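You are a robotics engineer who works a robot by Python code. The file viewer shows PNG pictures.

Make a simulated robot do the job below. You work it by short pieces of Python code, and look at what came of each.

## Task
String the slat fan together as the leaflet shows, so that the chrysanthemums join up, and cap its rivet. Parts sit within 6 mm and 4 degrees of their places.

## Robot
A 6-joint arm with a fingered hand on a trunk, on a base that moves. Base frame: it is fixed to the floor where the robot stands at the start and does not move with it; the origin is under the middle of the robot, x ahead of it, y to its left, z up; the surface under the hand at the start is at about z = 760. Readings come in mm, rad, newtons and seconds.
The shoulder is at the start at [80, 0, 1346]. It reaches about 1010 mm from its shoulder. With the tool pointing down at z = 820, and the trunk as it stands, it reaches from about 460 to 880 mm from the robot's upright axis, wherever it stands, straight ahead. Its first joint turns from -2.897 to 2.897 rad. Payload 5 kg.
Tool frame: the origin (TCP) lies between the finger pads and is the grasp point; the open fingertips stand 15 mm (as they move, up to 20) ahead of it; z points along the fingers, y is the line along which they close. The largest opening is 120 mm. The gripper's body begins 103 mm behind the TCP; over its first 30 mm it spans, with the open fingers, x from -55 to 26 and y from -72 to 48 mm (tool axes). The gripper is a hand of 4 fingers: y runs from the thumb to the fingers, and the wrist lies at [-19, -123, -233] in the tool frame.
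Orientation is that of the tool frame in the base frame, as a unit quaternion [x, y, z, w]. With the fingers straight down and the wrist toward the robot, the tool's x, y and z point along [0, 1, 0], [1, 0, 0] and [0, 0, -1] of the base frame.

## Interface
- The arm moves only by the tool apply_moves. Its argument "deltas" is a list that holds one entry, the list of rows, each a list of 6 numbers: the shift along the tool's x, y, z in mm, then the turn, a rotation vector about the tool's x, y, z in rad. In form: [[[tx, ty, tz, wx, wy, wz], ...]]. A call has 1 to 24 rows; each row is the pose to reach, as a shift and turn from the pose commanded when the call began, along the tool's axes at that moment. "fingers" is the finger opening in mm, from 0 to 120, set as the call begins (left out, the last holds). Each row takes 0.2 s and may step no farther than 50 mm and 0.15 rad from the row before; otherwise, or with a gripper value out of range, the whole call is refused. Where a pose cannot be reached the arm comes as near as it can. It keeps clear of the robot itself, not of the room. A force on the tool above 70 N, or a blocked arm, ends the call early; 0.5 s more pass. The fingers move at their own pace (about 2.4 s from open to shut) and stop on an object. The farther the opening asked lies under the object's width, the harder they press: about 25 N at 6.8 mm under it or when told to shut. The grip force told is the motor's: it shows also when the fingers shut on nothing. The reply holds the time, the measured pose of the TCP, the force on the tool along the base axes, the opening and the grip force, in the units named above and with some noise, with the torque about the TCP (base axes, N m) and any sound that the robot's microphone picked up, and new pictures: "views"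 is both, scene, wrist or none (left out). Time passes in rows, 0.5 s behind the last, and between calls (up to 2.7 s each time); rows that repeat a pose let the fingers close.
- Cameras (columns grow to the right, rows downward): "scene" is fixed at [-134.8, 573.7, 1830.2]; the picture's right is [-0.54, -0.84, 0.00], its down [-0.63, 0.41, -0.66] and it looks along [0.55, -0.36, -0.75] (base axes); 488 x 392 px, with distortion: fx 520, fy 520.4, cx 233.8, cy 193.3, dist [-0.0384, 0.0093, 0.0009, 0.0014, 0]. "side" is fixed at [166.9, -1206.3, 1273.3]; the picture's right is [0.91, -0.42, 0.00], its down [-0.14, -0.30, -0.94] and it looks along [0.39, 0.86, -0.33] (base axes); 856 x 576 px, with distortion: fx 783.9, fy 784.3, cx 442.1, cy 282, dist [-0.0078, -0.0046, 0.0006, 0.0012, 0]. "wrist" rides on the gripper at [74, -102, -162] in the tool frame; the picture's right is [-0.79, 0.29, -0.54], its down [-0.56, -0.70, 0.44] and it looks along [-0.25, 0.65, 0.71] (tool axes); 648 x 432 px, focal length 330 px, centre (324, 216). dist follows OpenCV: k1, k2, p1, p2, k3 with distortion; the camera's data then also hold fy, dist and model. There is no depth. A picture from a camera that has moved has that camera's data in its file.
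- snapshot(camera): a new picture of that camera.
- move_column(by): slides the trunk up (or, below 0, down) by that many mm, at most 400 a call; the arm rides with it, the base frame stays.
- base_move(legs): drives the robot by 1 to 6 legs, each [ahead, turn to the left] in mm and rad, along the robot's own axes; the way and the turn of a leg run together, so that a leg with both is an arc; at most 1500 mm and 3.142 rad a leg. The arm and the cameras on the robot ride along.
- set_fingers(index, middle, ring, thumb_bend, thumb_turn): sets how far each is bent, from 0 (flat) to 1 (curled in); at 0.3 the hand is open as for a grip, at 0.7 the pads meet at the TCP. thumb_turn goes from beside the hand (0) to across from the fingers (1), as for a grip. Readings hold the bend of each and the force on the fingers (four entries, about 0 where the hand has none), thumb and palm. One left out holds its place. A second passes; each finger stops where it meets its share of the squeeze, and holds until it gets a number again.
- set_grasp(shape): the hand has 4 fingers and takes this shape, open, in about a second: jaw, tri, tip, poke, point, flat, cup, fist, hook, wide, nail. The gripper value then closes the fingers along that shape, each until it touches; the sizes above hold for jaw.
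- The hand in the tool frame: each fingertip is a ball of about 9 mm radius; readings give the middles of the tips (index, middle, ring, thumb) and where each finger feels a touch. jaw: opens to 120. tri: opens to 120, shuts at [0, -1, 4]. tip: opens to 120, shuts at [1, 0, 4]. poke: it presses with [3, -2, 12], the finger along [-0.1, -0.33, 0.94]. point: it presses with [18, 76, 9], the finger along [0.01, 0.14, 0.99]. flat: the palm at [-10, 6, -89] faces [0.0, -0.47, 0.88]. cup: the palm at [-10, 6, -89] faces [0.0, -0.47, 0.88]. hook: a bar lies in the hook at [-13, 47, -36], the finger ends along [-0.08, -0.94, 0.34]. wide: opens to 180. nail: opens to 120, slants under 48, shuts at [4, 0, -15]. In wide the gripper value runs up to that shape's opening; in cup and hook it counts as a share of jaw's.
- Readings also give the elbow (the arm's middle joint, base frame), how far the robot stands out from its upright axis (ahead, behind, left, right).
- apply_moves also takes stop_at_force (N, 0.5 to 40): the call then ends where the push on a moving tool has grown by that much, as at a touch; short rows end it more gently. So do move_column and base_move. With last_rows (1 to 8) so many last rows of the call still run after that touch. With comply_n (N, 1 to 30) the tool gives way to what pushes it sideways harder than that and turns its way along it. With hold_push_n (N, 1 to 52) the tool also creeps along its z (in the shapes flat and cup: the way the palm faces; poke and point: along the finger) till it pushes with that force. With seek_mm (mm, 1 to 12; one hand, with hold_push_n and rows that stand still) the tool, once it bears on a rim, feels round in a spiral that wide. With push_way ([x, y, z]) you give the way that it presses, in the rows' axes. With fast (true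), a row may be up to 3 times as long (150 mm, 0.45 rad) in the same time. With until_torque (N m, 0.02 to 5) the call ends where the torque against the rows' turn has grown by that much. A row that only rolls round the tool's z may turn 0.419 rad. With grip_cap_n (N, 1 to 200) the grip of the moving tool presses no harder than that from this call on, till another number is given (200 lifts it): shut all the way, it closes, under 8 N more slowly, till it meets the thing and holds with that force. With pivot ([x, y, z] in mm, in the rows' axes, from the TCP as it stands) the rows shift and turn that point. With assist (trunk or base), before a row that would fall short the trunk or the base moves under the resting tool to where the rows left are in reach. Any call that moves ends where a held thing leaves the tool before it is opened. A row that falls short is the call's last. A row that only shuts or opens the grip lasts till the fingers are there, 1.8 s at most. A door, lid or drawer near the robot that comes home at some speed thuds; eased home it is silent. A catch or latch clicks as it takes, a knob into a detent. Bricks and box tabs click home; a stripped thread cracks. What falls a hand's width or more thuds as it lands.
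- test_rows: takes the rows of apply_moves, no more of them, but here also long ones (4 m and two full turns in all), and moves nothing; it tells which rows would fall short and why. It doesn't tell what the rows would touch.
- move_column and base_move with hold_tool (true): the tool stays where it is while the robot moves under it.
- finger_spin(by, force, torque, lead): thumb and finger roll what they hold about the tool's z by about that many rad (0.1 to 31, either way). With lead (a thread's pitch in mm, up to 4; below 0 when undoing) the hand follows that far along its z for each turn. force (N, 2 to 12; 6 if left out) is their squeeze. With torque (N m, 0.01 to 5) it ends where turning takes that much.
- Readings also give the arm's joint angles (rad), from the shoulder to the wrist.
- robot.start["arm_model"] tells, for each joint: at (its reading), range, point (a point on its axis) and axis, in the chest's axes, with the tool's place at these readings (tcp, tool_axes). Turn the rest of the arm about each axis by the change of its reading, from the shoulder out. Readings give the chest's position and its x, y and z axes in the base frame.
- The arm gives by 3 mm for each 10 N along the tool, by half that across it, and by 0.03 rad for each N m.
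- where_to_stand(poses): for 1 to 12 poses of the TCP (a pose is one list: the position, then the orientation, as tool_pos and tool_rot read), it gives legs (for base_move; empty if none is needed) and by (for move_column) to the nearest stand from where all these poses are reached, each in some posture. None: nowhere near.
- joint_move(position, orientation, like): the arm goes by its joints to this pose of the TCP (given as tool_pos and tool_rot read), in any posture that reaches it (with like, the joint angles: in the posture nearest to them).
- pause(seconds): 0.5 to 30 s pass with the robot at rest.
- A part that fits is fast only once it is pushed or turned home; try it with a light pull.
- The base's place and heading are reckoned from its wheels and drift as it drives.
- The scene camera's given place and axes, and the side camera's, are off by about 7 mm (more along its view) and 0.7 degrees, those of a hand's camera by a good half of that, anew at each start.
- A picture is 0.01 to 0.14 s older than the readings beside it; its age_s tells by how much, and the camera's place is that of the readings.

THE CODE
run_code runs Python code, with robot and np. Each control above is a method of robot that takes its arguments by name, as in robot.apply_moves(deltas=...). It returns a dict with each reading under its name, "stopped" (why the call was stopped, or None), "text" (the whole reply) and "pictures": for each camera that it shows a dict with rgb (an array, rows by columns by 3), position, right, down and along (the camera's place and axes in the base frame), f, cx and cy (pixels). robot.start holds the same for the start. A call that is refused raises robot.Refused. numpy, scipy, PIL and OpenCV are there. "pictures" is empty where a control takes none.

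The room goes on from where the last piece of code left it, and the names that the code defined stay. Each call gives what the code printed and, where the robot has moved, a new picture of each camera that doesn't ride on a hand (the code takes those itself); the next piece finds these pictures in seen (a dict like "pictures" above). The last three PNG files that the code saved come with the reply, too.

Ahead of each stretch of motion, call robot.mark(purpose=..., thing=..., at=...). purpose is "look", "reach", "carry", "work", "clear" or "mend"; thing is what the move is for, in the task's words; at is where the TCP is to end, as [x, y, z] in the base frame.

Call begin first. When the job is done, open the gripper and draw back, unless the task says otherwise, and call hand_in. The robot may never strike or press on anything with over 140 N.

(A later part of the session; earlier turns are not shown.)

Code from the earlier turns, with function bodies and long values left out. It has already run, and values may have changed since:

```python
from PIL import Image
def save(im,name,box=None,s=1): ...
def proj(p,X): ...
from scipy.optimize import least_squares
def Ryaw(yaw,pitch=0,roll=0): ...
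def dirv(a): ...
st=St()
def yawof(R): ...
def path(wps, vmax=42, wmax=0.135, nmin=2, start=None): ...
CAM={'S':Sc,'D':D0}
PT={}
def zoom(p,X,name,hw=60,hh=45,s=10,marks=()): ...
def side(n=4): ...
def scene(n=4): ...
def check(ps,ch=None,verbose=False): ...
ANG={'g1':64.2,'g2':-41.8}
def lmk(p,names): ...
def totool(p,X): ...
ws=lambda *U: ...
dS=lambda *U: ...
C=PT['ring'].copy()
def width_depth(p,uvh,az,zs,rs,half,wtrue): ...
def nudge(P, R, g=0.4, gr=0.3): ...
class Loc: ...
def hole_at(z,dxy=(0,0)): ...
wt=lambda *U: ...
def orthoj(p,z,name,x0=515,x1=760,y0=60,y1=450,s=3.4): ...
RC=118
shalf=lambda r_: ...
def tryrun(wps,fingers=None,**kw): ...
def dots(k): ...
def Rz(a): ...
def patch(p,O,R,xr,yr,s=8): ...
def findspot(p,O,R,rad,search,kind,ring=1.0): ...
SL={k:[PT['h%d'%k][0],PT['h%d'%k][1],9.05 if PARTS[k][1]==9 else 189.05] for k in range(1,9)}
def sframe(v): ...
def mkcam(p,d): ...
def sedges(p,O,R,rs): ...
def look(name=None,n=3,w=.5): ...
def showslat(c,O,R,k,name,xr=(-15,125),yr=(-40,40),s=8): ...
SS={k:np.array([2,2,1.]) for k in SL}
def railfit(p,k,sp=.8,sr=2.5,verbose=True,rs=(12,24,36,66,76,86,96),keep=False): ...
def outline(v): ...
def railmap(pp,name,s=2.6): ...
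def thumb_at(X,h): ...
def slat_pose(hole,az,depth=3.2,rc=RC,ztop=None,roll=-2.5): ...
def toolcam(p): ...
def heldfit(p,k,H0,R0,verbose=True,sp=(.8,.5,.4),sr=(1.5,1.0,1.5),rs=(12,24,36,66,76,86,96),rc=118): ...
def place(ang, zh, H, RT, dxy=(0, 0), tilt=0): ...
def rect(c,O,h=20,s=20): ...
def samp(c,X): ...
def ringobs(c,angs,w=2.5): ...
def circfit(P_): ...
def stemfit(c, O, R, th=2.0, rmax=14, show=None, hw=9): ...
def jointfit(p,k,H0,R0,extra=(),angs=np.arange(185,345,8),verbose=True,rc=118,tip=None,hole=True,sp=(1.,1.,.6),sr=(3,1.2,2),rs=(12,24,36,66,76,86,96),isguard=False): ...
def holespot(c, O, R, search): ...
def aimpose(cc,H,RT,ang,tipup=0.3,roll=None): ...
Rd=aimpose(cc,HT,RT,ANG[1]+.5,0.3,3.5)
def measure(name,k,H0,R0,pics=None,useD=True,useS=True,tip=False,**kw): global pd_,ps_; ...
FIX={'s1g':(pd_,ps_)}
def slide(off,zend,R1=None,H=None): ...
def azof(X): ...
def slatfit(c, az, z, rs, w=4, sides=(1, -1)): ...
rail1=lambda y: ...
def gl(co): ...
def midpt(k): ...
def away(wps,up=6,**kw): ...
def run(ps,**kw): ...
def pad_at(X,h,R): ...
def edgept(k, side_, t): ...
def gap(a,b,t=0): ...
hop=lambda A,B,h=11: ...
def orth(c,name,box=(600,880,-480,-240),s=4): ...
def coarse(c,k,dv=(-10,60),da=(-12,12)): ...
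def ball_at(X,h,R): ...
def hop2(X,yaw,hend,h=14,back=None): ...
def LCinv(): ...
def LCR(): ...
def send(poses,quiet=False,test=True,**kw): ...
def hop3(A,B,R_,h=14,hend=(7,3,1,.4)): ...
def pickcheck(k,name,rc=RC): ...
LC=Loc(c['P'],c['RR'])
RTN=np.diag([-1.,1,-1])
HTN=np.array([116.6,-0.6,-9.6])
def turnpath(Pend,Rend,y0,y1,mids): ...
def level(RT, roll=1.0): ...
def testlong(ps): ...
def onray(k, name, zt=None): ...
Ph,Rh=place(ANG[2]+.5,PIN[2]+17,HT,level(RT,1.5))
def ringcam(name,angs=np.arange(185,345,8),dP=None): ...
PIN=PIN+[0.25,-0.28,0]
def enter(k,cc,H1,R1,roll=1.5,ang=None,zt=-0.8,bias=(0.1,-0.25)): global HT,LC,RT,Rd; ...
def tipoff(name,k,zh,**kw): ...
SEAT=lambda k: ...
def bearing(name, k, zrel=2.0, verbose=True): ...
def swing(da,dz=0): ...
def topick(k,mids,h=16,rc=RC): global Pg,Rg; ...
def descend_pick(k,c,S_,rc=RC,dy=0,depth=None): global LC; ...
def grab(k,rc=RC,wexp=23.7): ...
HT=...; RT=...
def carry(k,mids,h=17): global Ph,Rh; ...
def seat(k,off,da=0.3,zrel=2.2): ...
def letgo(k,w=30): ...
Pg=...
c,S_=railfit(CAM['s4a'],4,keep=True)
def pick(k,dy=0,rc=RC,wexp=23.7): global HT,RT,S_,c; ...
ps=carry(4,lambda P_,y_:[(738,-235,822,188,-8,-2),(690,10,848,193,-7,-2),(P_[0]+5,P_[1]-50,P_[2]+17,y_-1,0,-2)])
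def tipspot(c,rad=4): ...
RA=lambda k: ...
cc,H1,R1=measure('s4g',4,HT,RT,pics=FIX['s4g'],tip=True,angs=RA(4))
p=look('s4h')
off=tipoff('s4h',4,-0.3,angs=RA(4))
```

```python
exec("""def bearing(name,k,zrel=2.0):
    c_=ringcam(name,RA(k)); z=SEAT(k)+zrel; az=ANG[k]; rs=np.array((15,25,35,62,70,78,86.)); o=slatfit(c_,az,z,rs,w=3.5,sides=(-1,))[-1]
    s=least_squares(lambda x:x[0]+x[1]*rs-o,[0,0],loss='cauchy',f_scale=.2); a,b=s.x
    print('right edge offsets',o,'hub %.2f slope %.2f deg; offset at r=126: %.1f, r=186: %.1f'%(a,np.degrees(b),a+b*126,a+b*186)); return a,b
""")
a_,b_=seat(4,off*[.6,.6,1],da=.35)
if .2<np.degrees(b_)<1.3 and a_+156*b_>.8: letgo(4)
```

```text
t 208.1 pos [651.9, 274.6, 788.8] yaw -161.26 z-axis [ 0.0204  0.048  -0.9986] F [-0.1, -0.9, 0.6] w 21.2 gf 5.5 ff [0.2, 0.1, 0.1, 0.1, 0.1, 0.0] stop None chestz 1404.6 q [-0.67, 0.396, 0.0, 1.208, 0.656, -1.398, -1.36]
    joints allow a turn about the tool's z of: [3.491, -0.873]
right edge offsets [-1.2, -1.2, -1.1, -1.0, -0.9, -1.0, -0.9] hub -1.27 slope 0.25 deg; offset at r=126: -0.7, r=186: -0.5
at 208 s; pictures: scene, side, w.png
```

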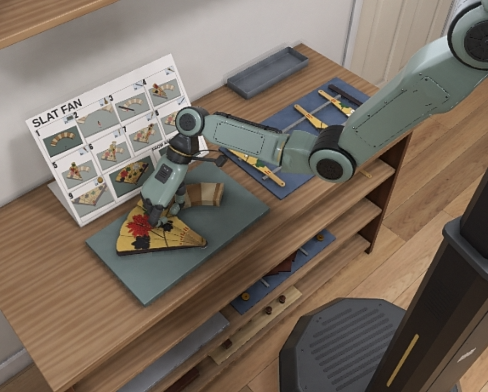

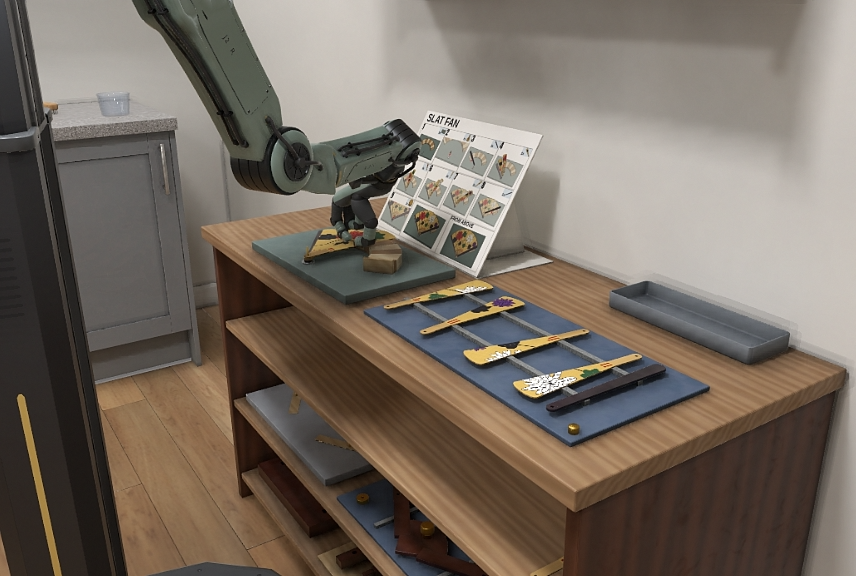

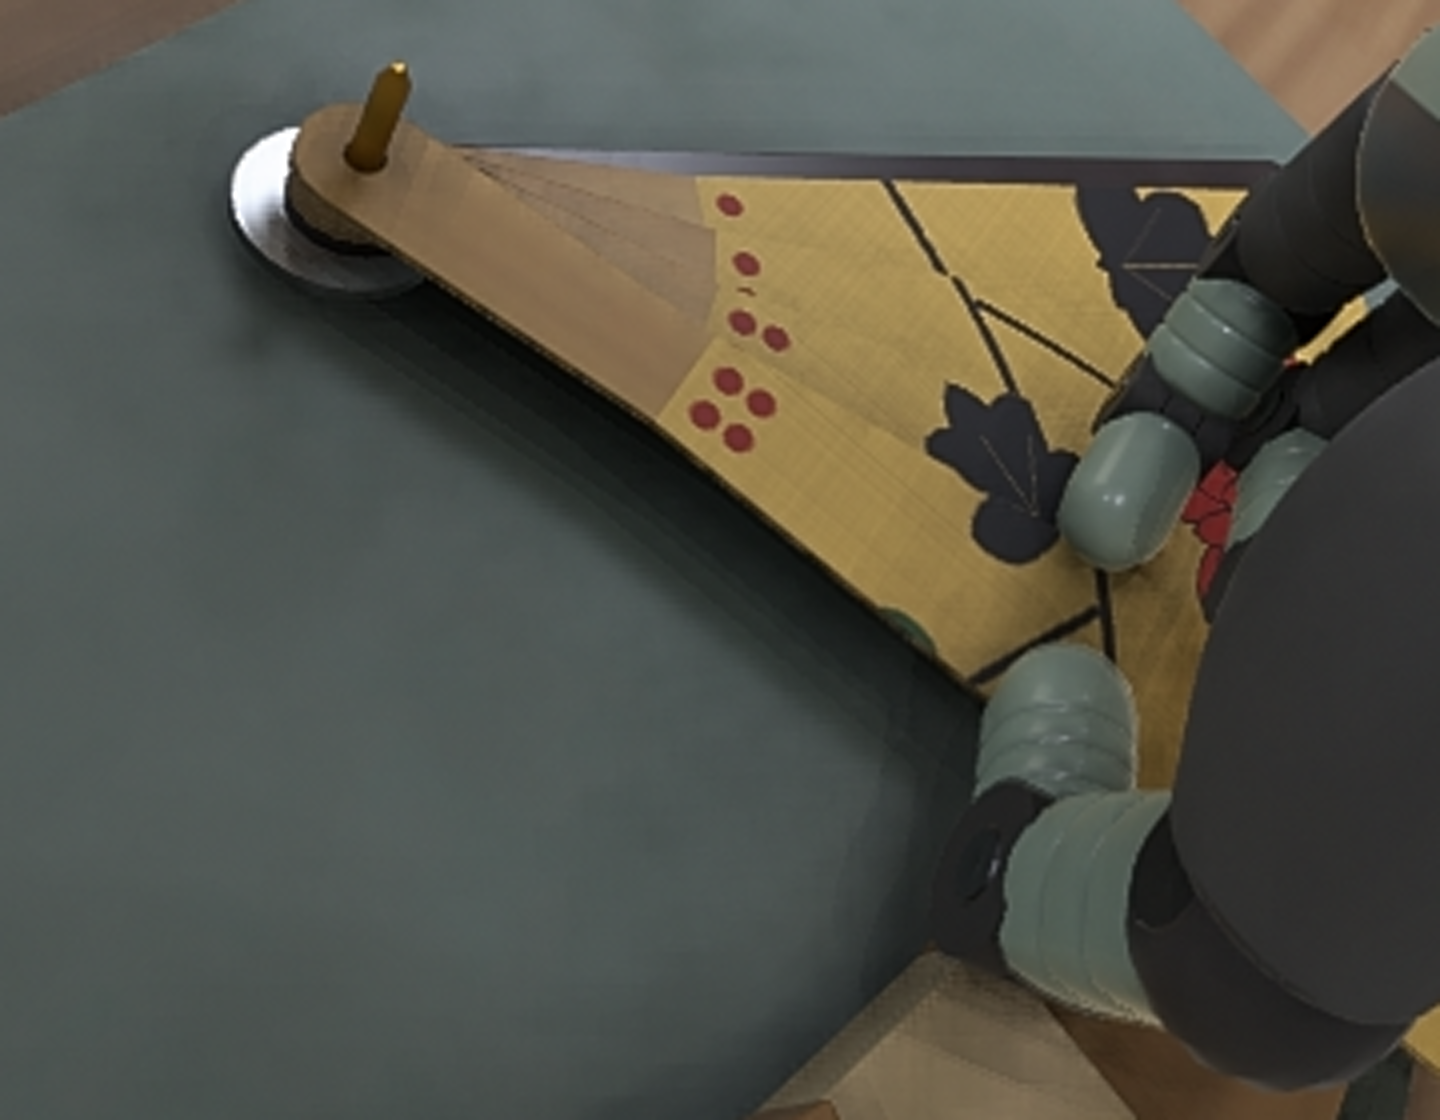

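```python
bearing('s4i',4,0)
Pa=st.cp.copy()
ps=topick(5,[(Pa[0]+3,Pa[1]-14,828,197,0,-2),(685,100,832,192,-2,-2)],h=14)
robot.mark(purpose='clear',thing='slat 4',at=(Pa+[0,0,28]).tolist())
r=send([(Pa+[0,0,5],st.cR)],quiet=True) if False else None
robot.mark(purpose='reach',thing='slat 5',at=Pg.tolist())
print([p_.round(0).tolist() for p_,R_ in ps])
```

```text
right edge offsets [-0.4, -0.4, -0.3, -0.2, -0.1, -0.2, -0.1] hub -0.47 slope 0.25 deg; offset at r=126: 0.1, r=186: 0.3
rows 11
max err 0.0 qmin [-0.67  0.24  1.24  0.65 -1.79 -1.67] qmax [-0.05  0.39  1.56  0.7  -1.41 -1.26]
[[650.0, 276.0, 794.0], [651.0, 271.0, 810.0], [656.0, 248.0, 829.0], [664.0, 206.0, 831.0], [672.0, 164.0, 832.0], [681.0, 121.0, 832.0], [690.0, 79.0, 831.0], [699.0, 38.0, 826.0], [709.0, -3.0, 816.0], [716.0, -31.0, 798.0], [716.0, -31.0, 781.0]]
at 208 s; pictures: none, as the robot has not moved
```

```python
ims=[]
for n_,k in (('s1i',1),('s2k',2),('s3k',3),('s4i',4)):
    c_=ringcam(n_,RA(k)); Xo=PT['so%d'%(k+1)].copy(); Xo[2]=SEAT(k)
    E=[C+Rz(ANG[k])@np.array([r_,-shalf(r_),0]) for r_ in (180,190,200)]; E=[np.r_[e[:2],SEAT(k)] for e in E]
    ims.append(zoom(c_,Xo,None,32,32,7,marks=[Xo]+E))
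Image.fromarray(np.hstack(ims)).save('z.png')
pd_=side(8); zoom(pd_,C+150*dirv(10)+[0,0,12],'z2.png',45,25,20)
```

```text
z2.png box (328, 217) s 20
at 208 s; pictures: z.png, z2.png
```

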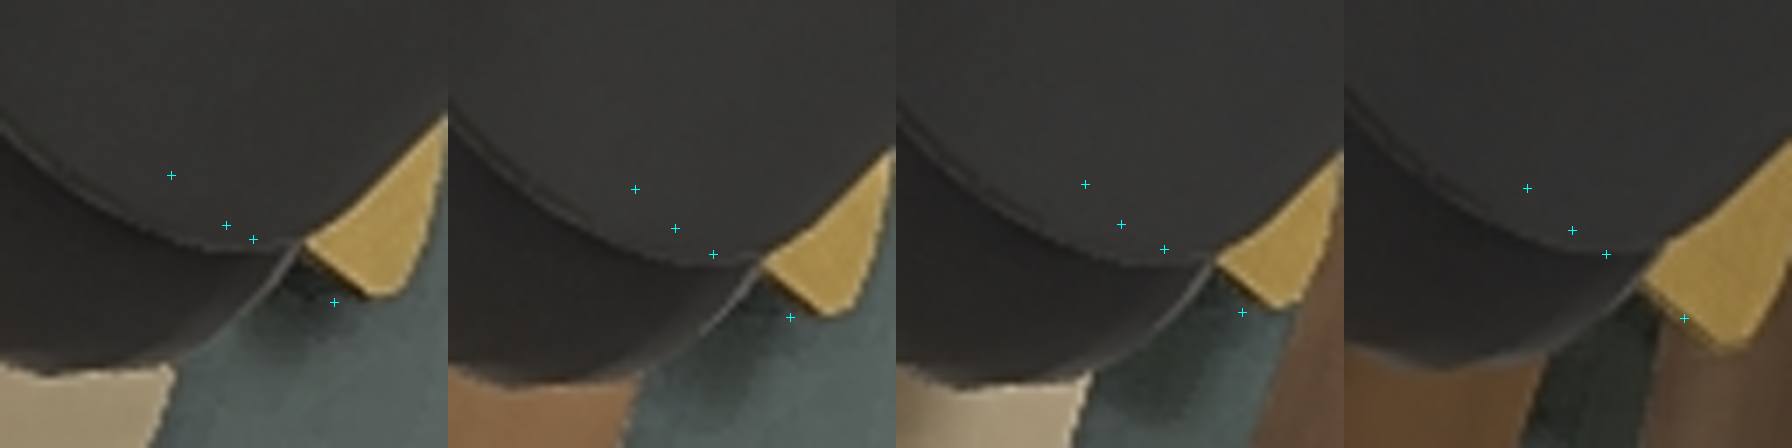

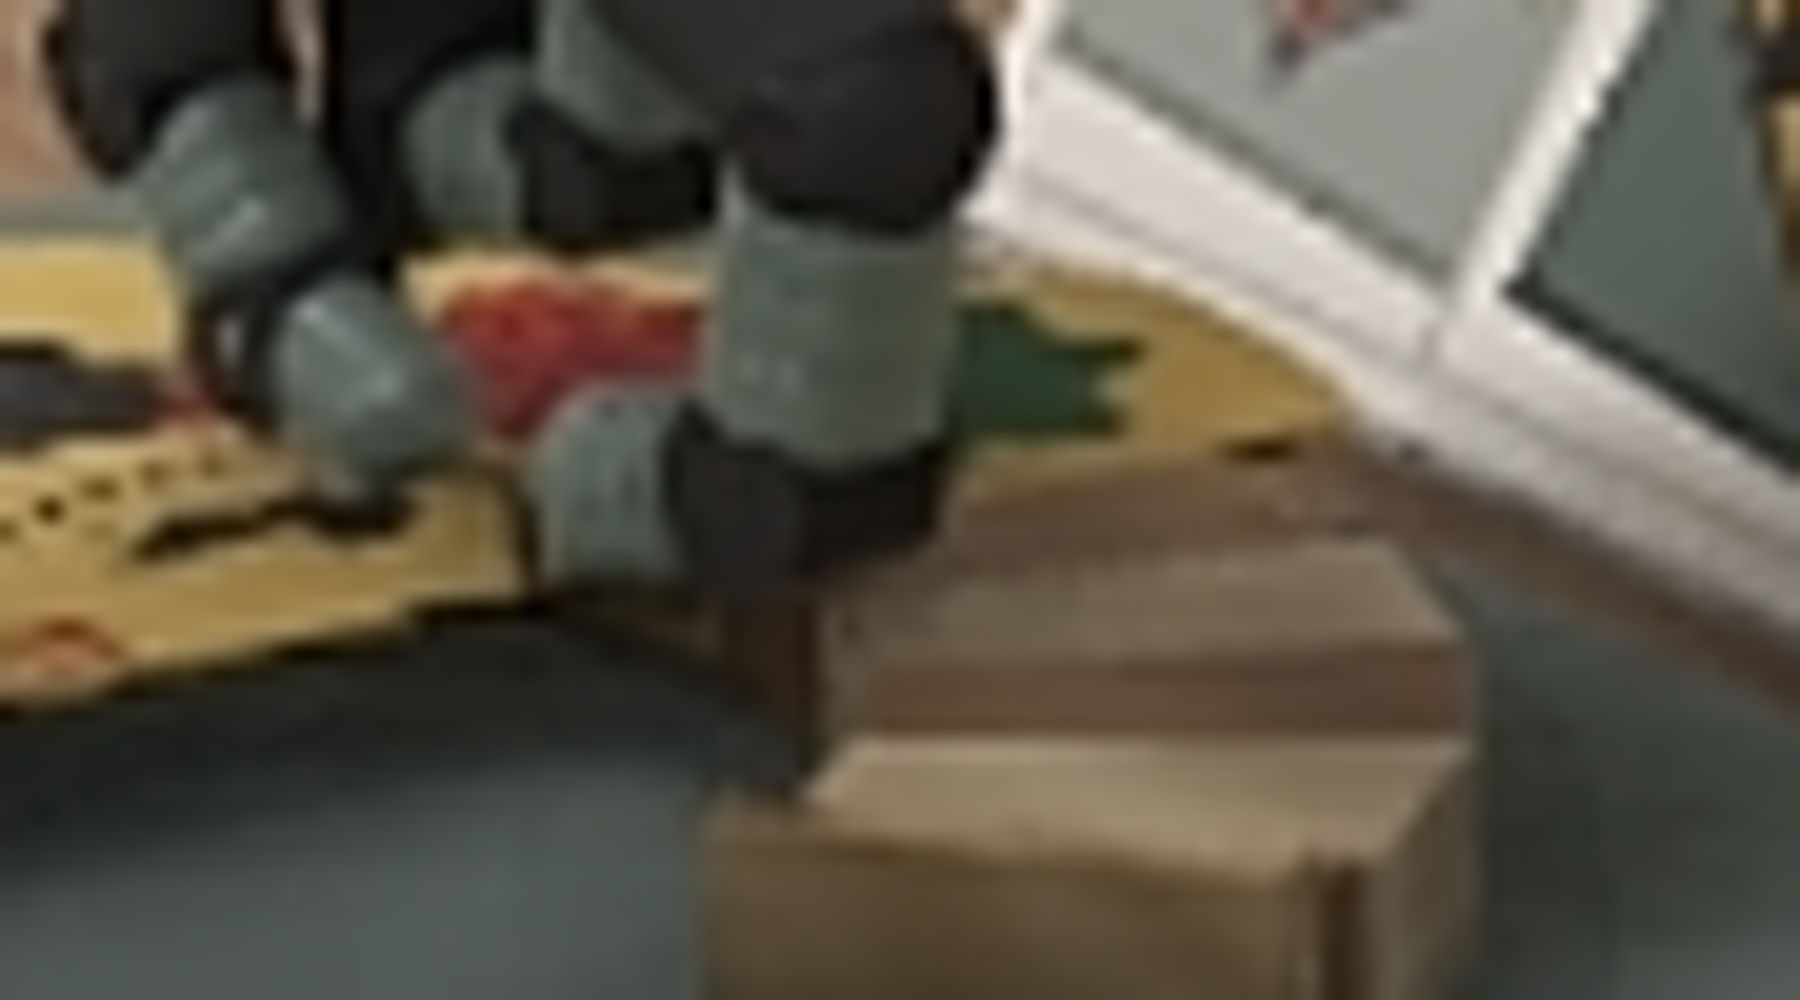

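```python
robot.mark(purpose='reach',thing='slat 5',at=Pg.tolist())
r=run(ps,fingers=31)
p=look('s5a'); SL[5]=coarse(p,5,(-6,6),(-4,4)); SS[5]=np.array([1.5,1.5,.7]); c,S_=railfit(CAM['s5a'],5,keep=True); showslat(c,*sframe(S_[5]),5,'sl.png',yr=(-55,55)); orthoj(scene(6),794,'j.png')
print(st.r['fingertips'])
```

```text
t 210.9 pos [718.1, -32.1, 780.5] yaw -170.71 z-axis [-0.0051  0.0377 -0.9993] F [0.3, 0.8, -0.6] w 30.4 gf 0.1 ff [0.0, 0.0, 0.1, 0.0, 0.0, 0.0] stop None chestz 1404.6 q [-0.047, 0.284, 0.0, 1.353, 0.682, -1.738, -1.676]
    joints allow a turn about the tool's z of: [3.491, -0.698]
slat 5 shift -2.5 turn -0.8 score 0.56
railfit d [-0.24  0.18 -1.87 -0.64 -1.17 -0.32] sd [0.72 0.72 0.44] cost 9.4 obs {5: 6} edges 11 slat [600.38 -46.17   8.34] [ 0.86 -0.65  0.1 ] P-cmd [ 1.6  0.4 -1.5] [-0.   -0.14  0.14]
[[4.5, 24.2, -15.3], [-11.6, -3.6, -54.9], [-32.8, -7.8, -65.6], [3.4, -24.8, -15.7]]
at 211 s; pictures: scene, side, sl.png, j.png
```

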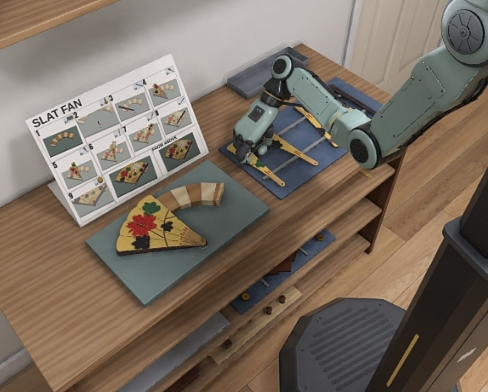

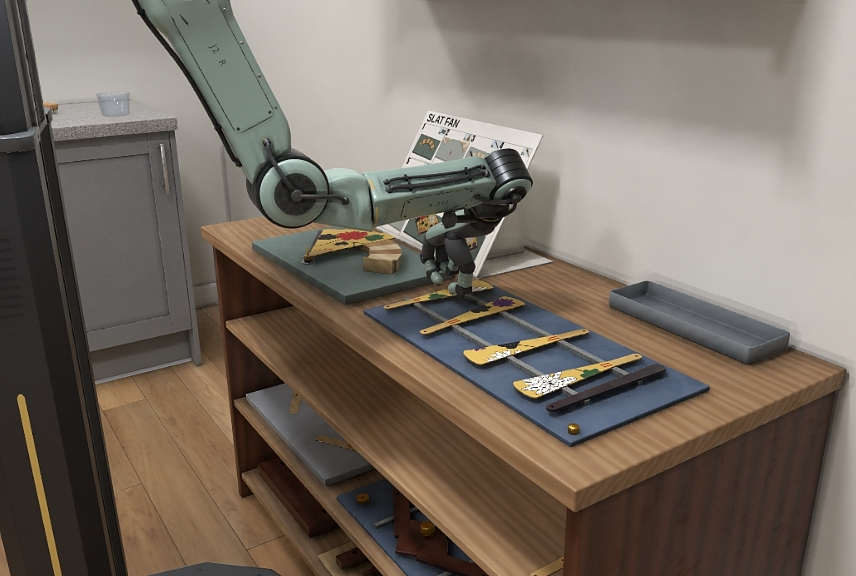

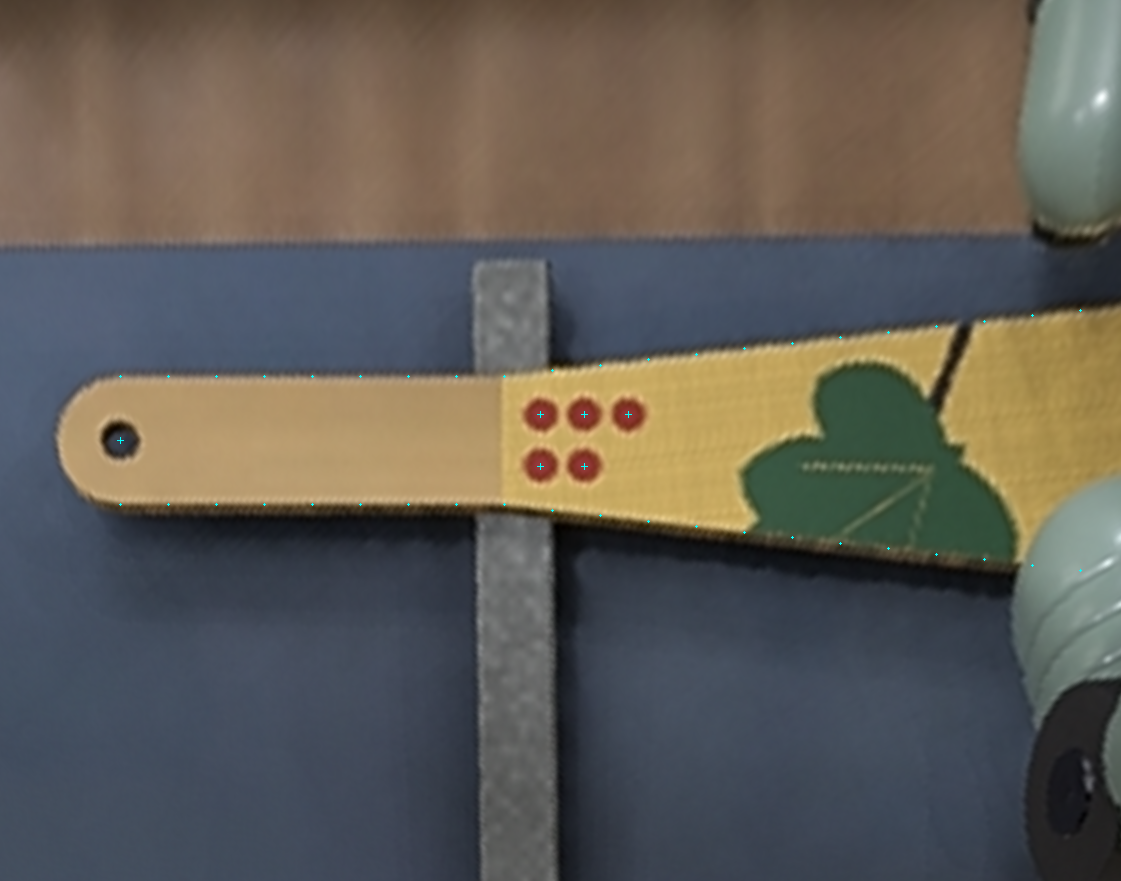

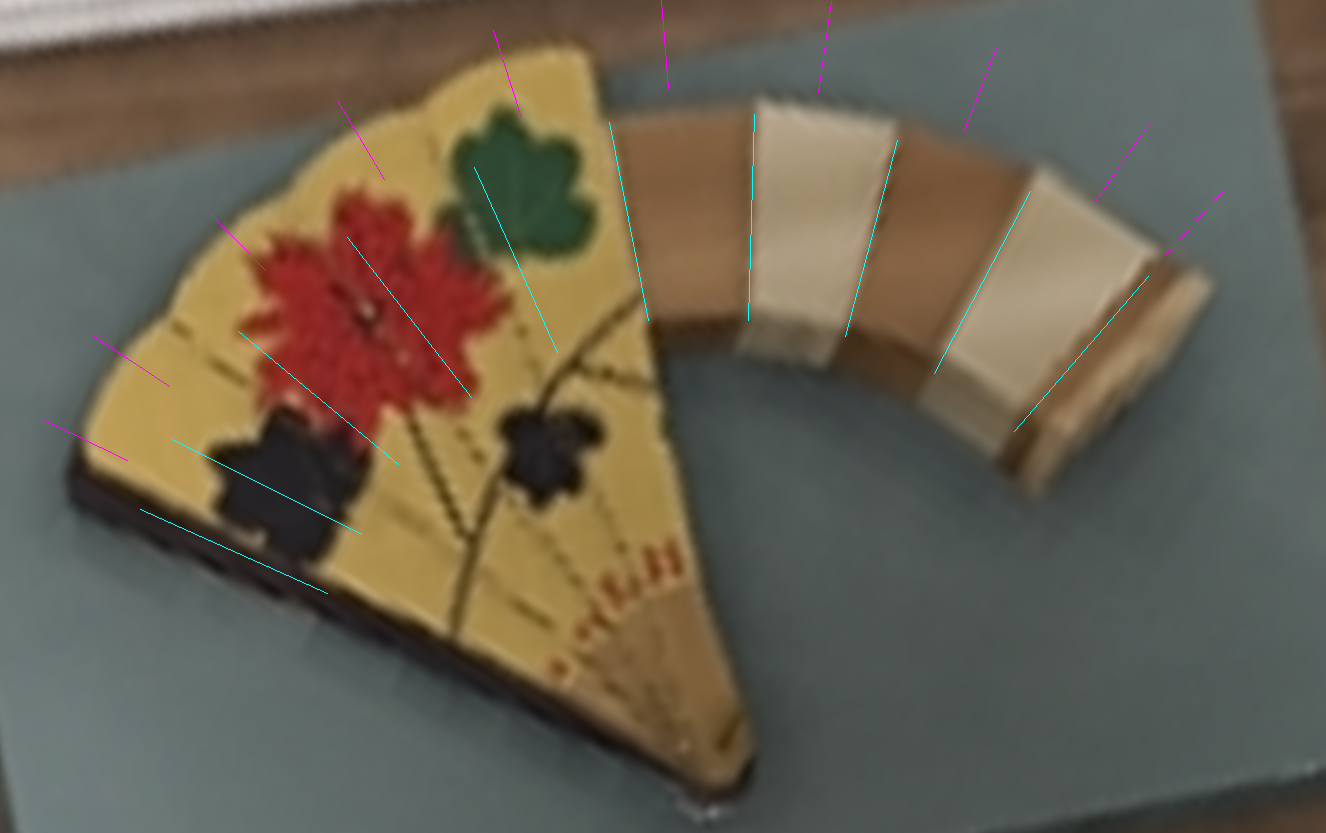

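```python
def handpose(RT,ang,tipup,hroll):
    xt=np.r_[np.cos(np.radians(tipup))*dirv(ang)[:2],np.sin(np.radians(tipup))]
    s=least_squares(lambda v:Ryaw(v[0],v[1],hroll)@RT[:,0]-xt,[ang+180,0]); return Ryaw(s.x[0],s.x[1],hroll)
def enter(k,cc,H1,R1,hroll=-1.0,ang=None,zt=-0.8,bias=(0,0),tipup=.2):
    global HT,RT,LC,Rd
    HT=H1.copy(); RT=R1.copy(); nudge(cc['P'],cc['RR'],.7,.5); LC=Loc(cc['P'],cc['RR']); Rd=handpose(RT,ANG[k]+1.1 if ang is None else ang,tipup,hroll)
    h=(cc['P']+cc['RR']@HT)[2]-PIN[2]
    zs=list(np.linspace(h-3,5,max(2,int(np.ceil((h-8)/6))+1)))+[2.2,zt+.6,zt]
    return send([hole_at(PIN[2]+z,bias) for z in zs])
def carry(k,mids,h=17,hroll=-1.0):
    global Ph,Rh
    Rh=handpose(RT,ANG[k]+1.1,.8,hroll); Ph=PIN+[0,0,h]-Rh@HT
    wps=[(np.array(m[:3],float),Ryaw(*m[3:])) for m in mids(Ph,yawof(Rh)%360)]+[(Ph,Rh)]
    ps=path(wps,vmax=44,wmax=.14); print('rows',len(ps)); check(ps); return ps
DEPTH=5.0
ok=pick(5)
```

```text
t 211.9 pos [716.1, -31.4, 770.0] yaw -171.74 z-axis [-9.000e-04  4.000e-02 -9.992e-01] F [0.0, -0.4, -0.1] w 30.4 gf 0.0 ff [0.0, 0.1, 0.1, 0.0, 0.1, 0.1] stop None chestz 1404.6 q [-0.049, 0.279, 0.0, 1.328, 0.681, -1.703, -1.679]
    joints allow a turn about the tool's z of: [3.491, -1.047]
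railfit d [ 0.22  0.4  -0.14 -0.52 -0.09 -0.3 ] sd [0.55 0.61 0.35] cost 3.2 obs {5: 6} edges 9 slat [600.2  -46.55   8.32] [-0.18 -0.38 -0.01] P-cmd [0.7 0.  1.6] [ 0.04 -0.27 -0.02]
slat top at grip in tool [-0.58  0.18 -9.12] [4.5, 24.2, -15.3] [3.4, -24.8, -15.7]
NOT CLOSED
at 212 s; pictures: scene, side, w.png
```

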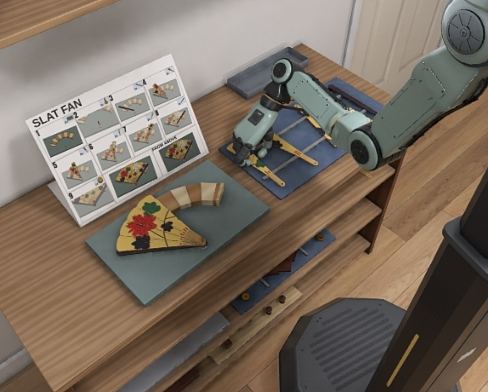

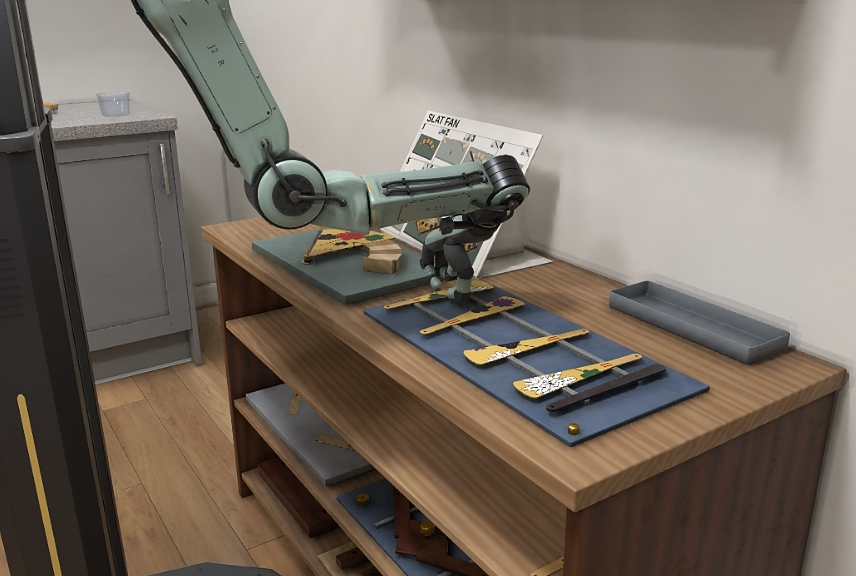

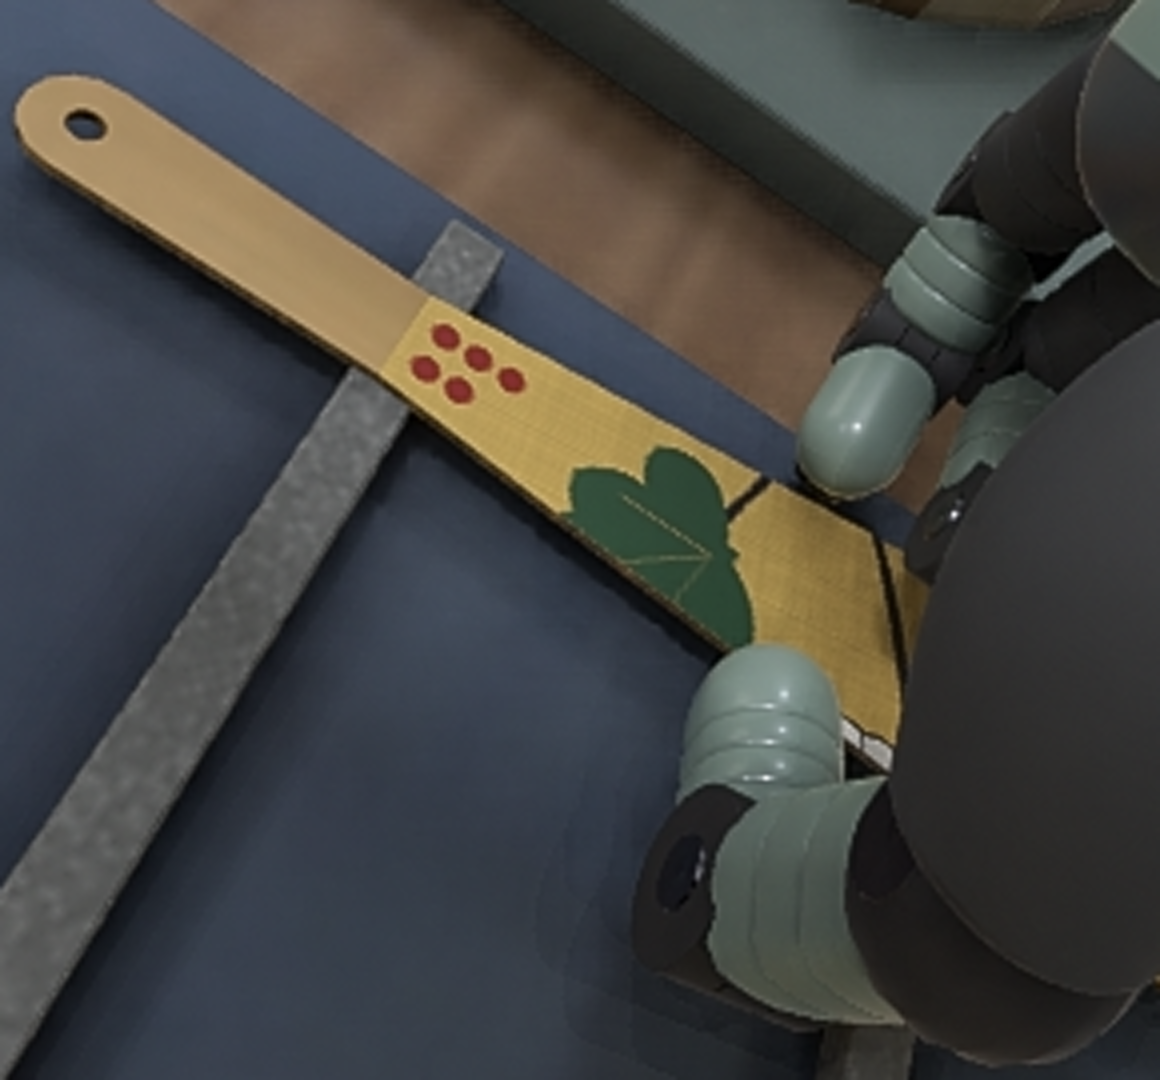

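```python
r=send([(st.cp-[0,0,1.8],st.cR)],quiet=True)
if grab(5): HT,RT,_=heldfit(CAM['s5d'],5,HTN,RTN,sp=(1,.8,.5),sr=(2,2,2))
```

```text
t 213.5 pos [715.2, -31.1, 769.5] yaw -171.86 z-axis [-6.000e-04  3.610e-02 -9.993e-01] F [0.2, -0.1, 2.4] w 24.4 gf 5.2 ff [5.8, 0.1, 0.0, 0.1, 4.5, 0.0] stop None chestz 1404.6 q [-0.049, 0.279, 0.0, 1.325, 0.679, -1.698, -1.682]
    mean force: [-0.09, -0.15, 0.91]
    touch: [[0.4, 14.3, -8.6], -, -, [3.0, -16.3, -10.1]]
    joints allow a turn about the tool's z of: [3.665, -1.047]
t 214.9 pos [715.4, -31.7, 795.9] yaw -171.86 z-axis [-6.000e-04  3.610e-02 -9.993e-01] F [0.7, -0.8, -0.7] w 24.4 gf 5.2 ff [5.9, 0.0, 0.0, 0.0, 6.7, 0.0] stop None chestz 1404.5 q [-0.049, 0.276, 0.0, 1.408, 0.688, -1.761, -1.63]
    touch: [[2.1, 14.1, -8.6], -, -, [3.6, -16.1, -8.5]]
    joints allow a turn about the tool's z of: [3.316, -0.698]
heldfit [-0.69  0.06  0.28  2.41  2.12  1.72] cost 18.5 n 6 5 hole [117.16  -4.17 -14.17] px [147.66 160.85]
at 215 s; pictures: scene, side, w.png
```

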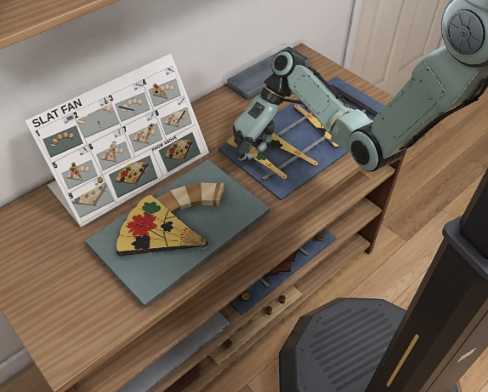

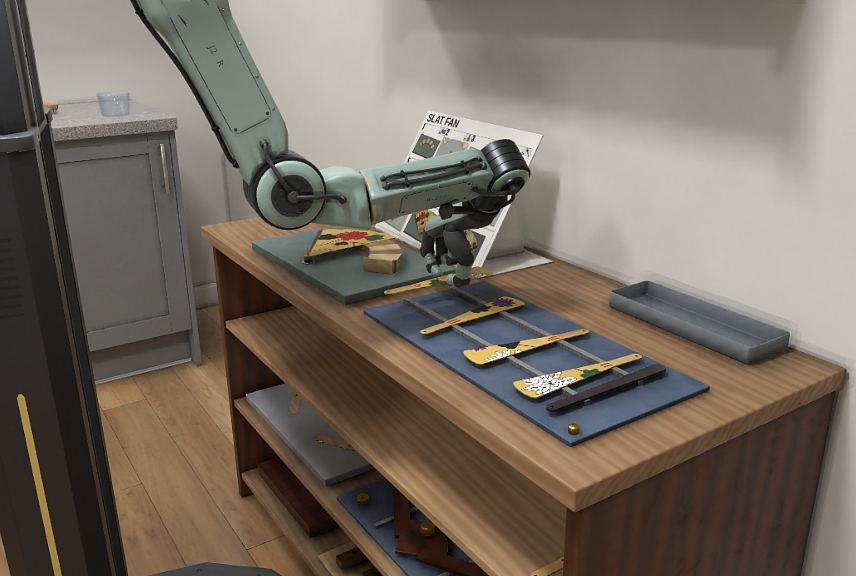

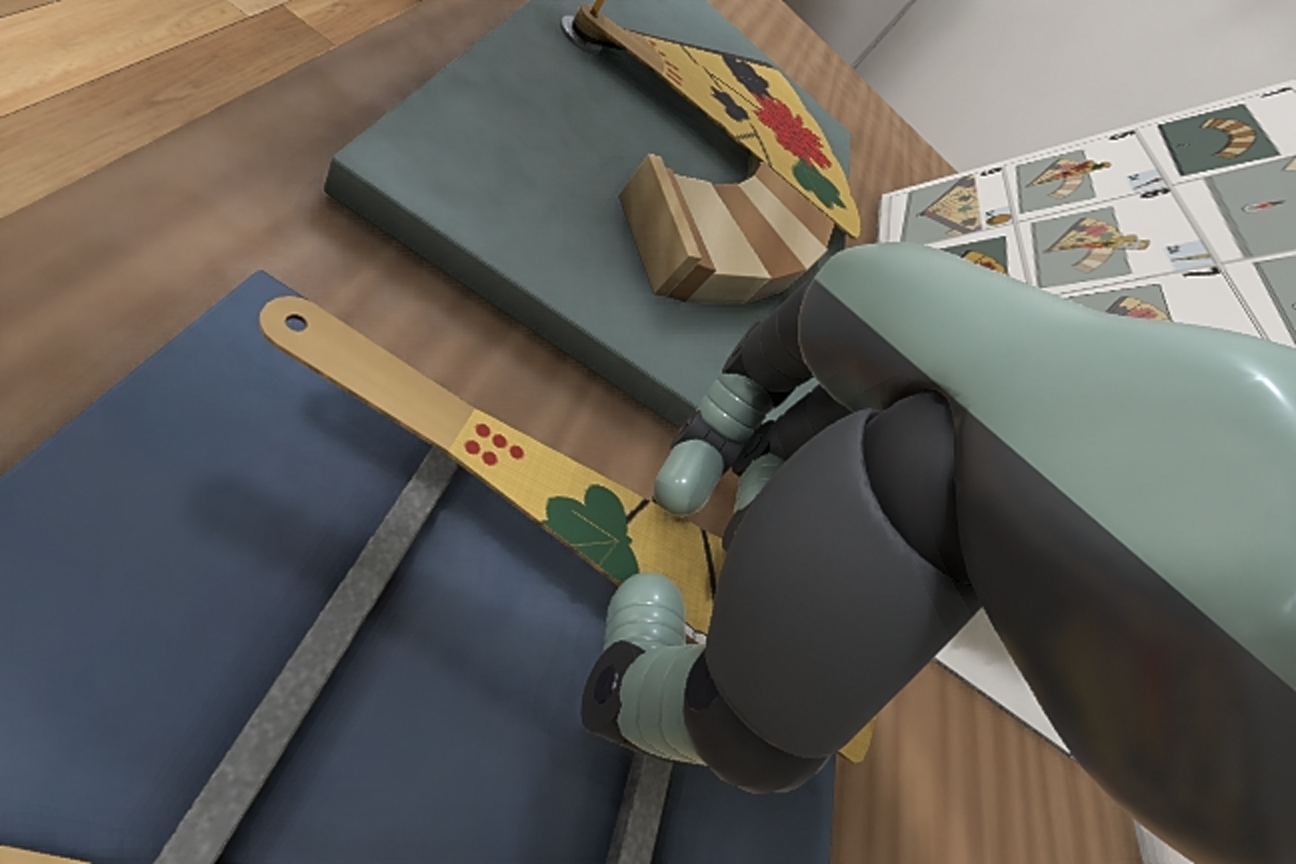

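```python
ps=carry(5,lambda P_,y_:[(695,15,828,187,-1,-2),(P_[0]+8,P_[1]-75,P_[2]+20,y_,0,-1.5)])
print([(p_+R_@[-95,20,-5]).round(0).tolist() for p_,R_ in ps])
r=run(ps)
cc,H1,R1=measure('s5g',5,HT,RT,tip=True,angs=RA(5))
```

```text
rows 9
max err 0.0 qmin [-0.65  0.2   1.46  0.55 -1.78 -1.59] qmax [-0.07  0.28  1.64  0.7  -1.4  -1.07]
[[801.0, 14.0, 811.0], [790.0, 36.0, 831.0], [780.0, 73.0, 840.0], [772.0, 112.0, 844.0], [765.0, 151.0, 847.0], [760.0, 190.0, 848.0], [755.0, 230.0, 846.0], [752.0, 261.0, 838.0], [750.0, 276.0, 833.0]]
t 217.0 pos [656.5, 248.9, 825.4] yaw -176.01 z-axis [ 0.0454  0.0176 -0.9988] F [0.1, -0.1, -0.1] w 24.0 gf 4.5 ff [6.8, 0.0, 0.0, 0.1, 8.5, 0.1] stop None chestz 1404.6 q [-0.653, 0.286, 0.0, 1.489, 0.553, -1.403, -1.065]
    touch: [[2.3, 15.2, -8.5], -, -, [4.1, -15.5, -7.8]]
    joints allow a turn about the tool's z of: [3.665, -1.92]
joint [-0.16 -0.37  0.15 -1.02  0.12 -0.95 -0.19 -0.53  0.19 -0.29  2.73  0.46] cost 6.1 n 6 3 19
  hole in tool [117.34  -2.6  -14.61] hole-PIN [-0.32  1.39 20.2 ] az 4.91 pitch(tip up) 0.34 roll(left up) 2.25 P-cmd [-0.04 -0.26  2.12] extra res []
   side [-0.42  0.94  1.08 89.93 -9.31] 2.3
   scene [ -0.42   2.18   2.36 103.08  -6.25] 9.8
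joint [-0.17 -0.42  0.28 -1.04 -0.07 -1.04 -0.7   0.15 -1.27 -0.4   1.27 -0.15] cost 9.8 n 6 3 19
  hole in tool [117.35  -2.46 -14.36] hole-PIN [-0.85  2.29 18.33] az 4.78 pitch(tip up) 0.60 roll(left up) 2.22 P-cmd [-0.54  0.42  0.66] extra res [[0.09, -0.11]]
at 217 s; pictures: scene, side, z.png
```

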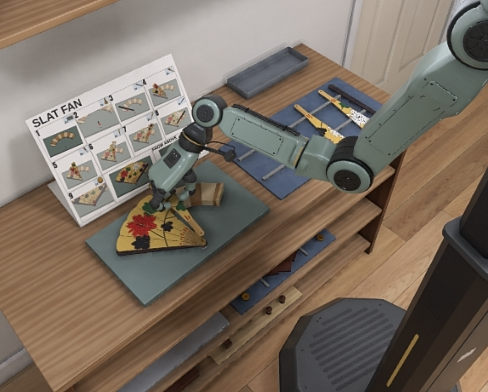

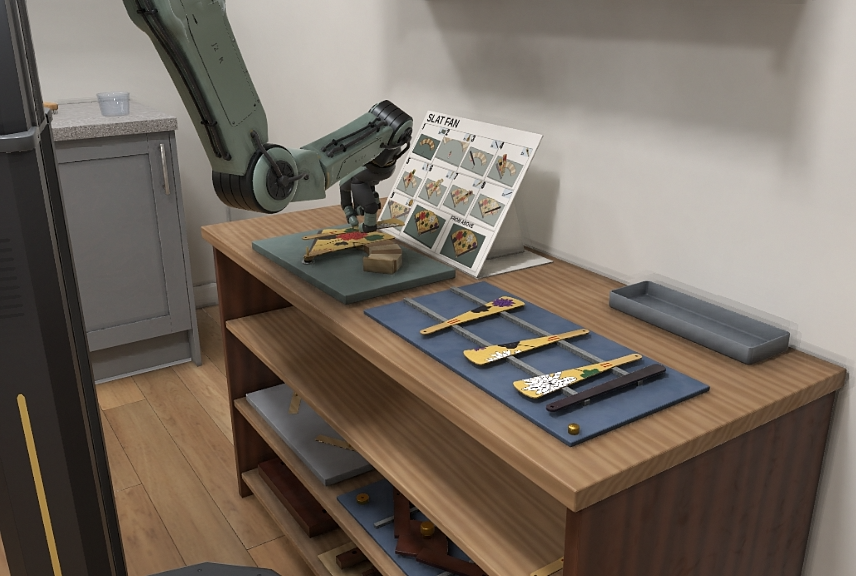

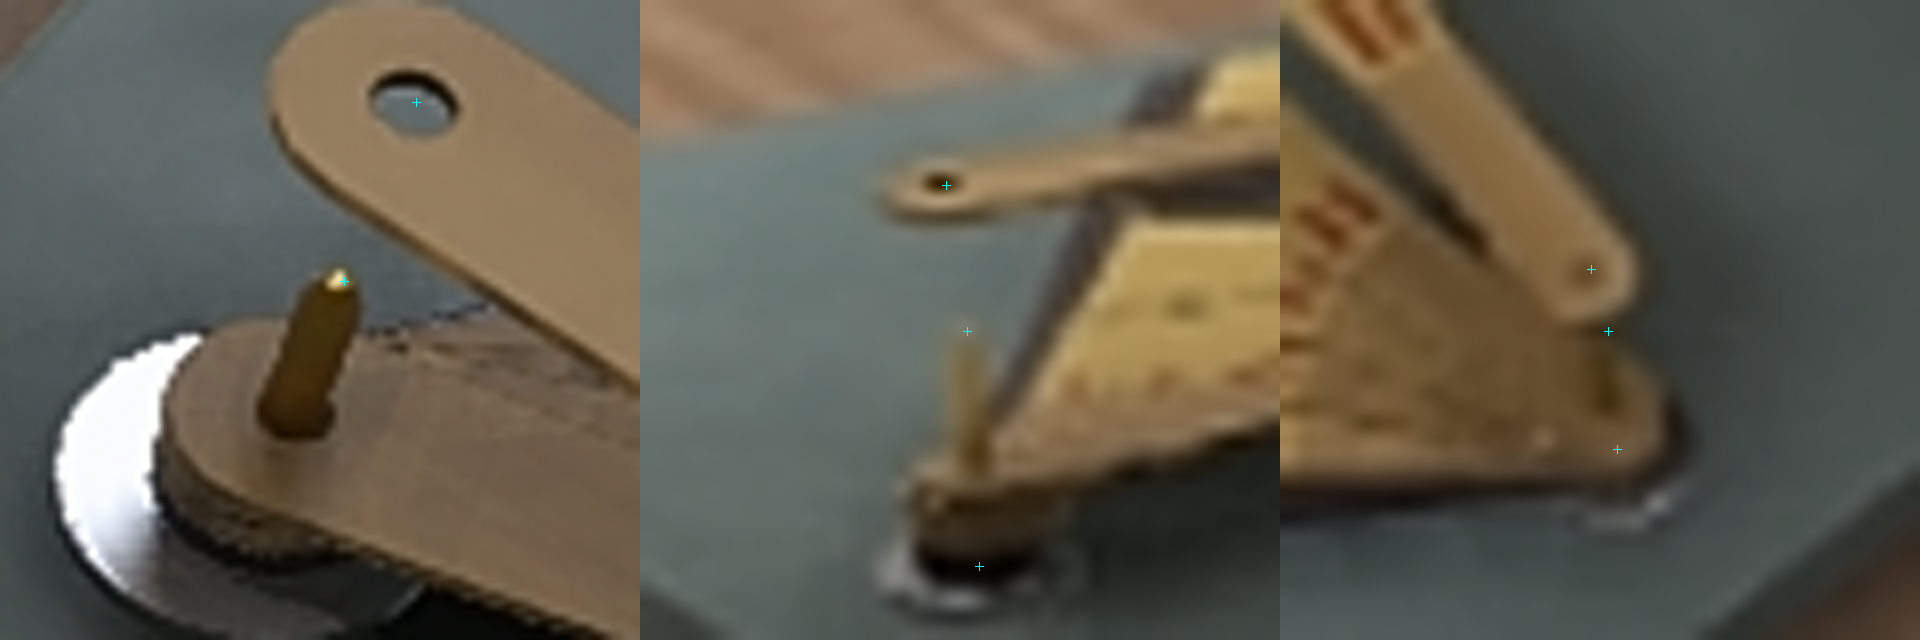

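```python
r=enter(5,cc,H1,R1,bias=-.55*dirv(ANG[5])[:2])
p=look('s5h'); off=tipoff('s5h',5,-0.3,angs=RA(5)); zoom(p,PIN,'z2.png',30,25,14)
```

```text
t 218.5 pos [657.4, 248.8, 803.7] yaw -174.98 z-axis [ 0.045   0.022  -0.9987] F [0.3, 0.5, 0.2] w 24.0 gf 4.9 ff [6.8, 0.0, 0.0, 0.0, 8.7, 0.0] stop None chestz 1404.6 q [-0.649, 0.288, 0.0, 1.428, 0.569, -1.363, -1.117]
    touch: [[1.8, 14.4, -9.2], -, -, [4.6, -16.8, -7.5]]
    joints allow a turn about the tool's z of: [3.491, -1.571]
joint [-0.01 -0.12  0.17  0.31 -0.   -0.04 -0.15 -0.14  0.02 -0.1   1.52  0.13] cost 5.0 n 6 4 19
  hole in tool [117.36  -2.5  -14.52] hole-PIN [ 0.57 -0.5  -0.49] az 5.81 pitch(tip up) 0.50 roll(left up) 2.67 P-cmd [ 1.03 -0.38  0.97] extra res []
off [ 0.77 -0.68 -0.3 ] grip az 5.75 z 814.3
z2.png box (119, 131) s 14
at 219 s; pictures: scene, side, z2.png
```

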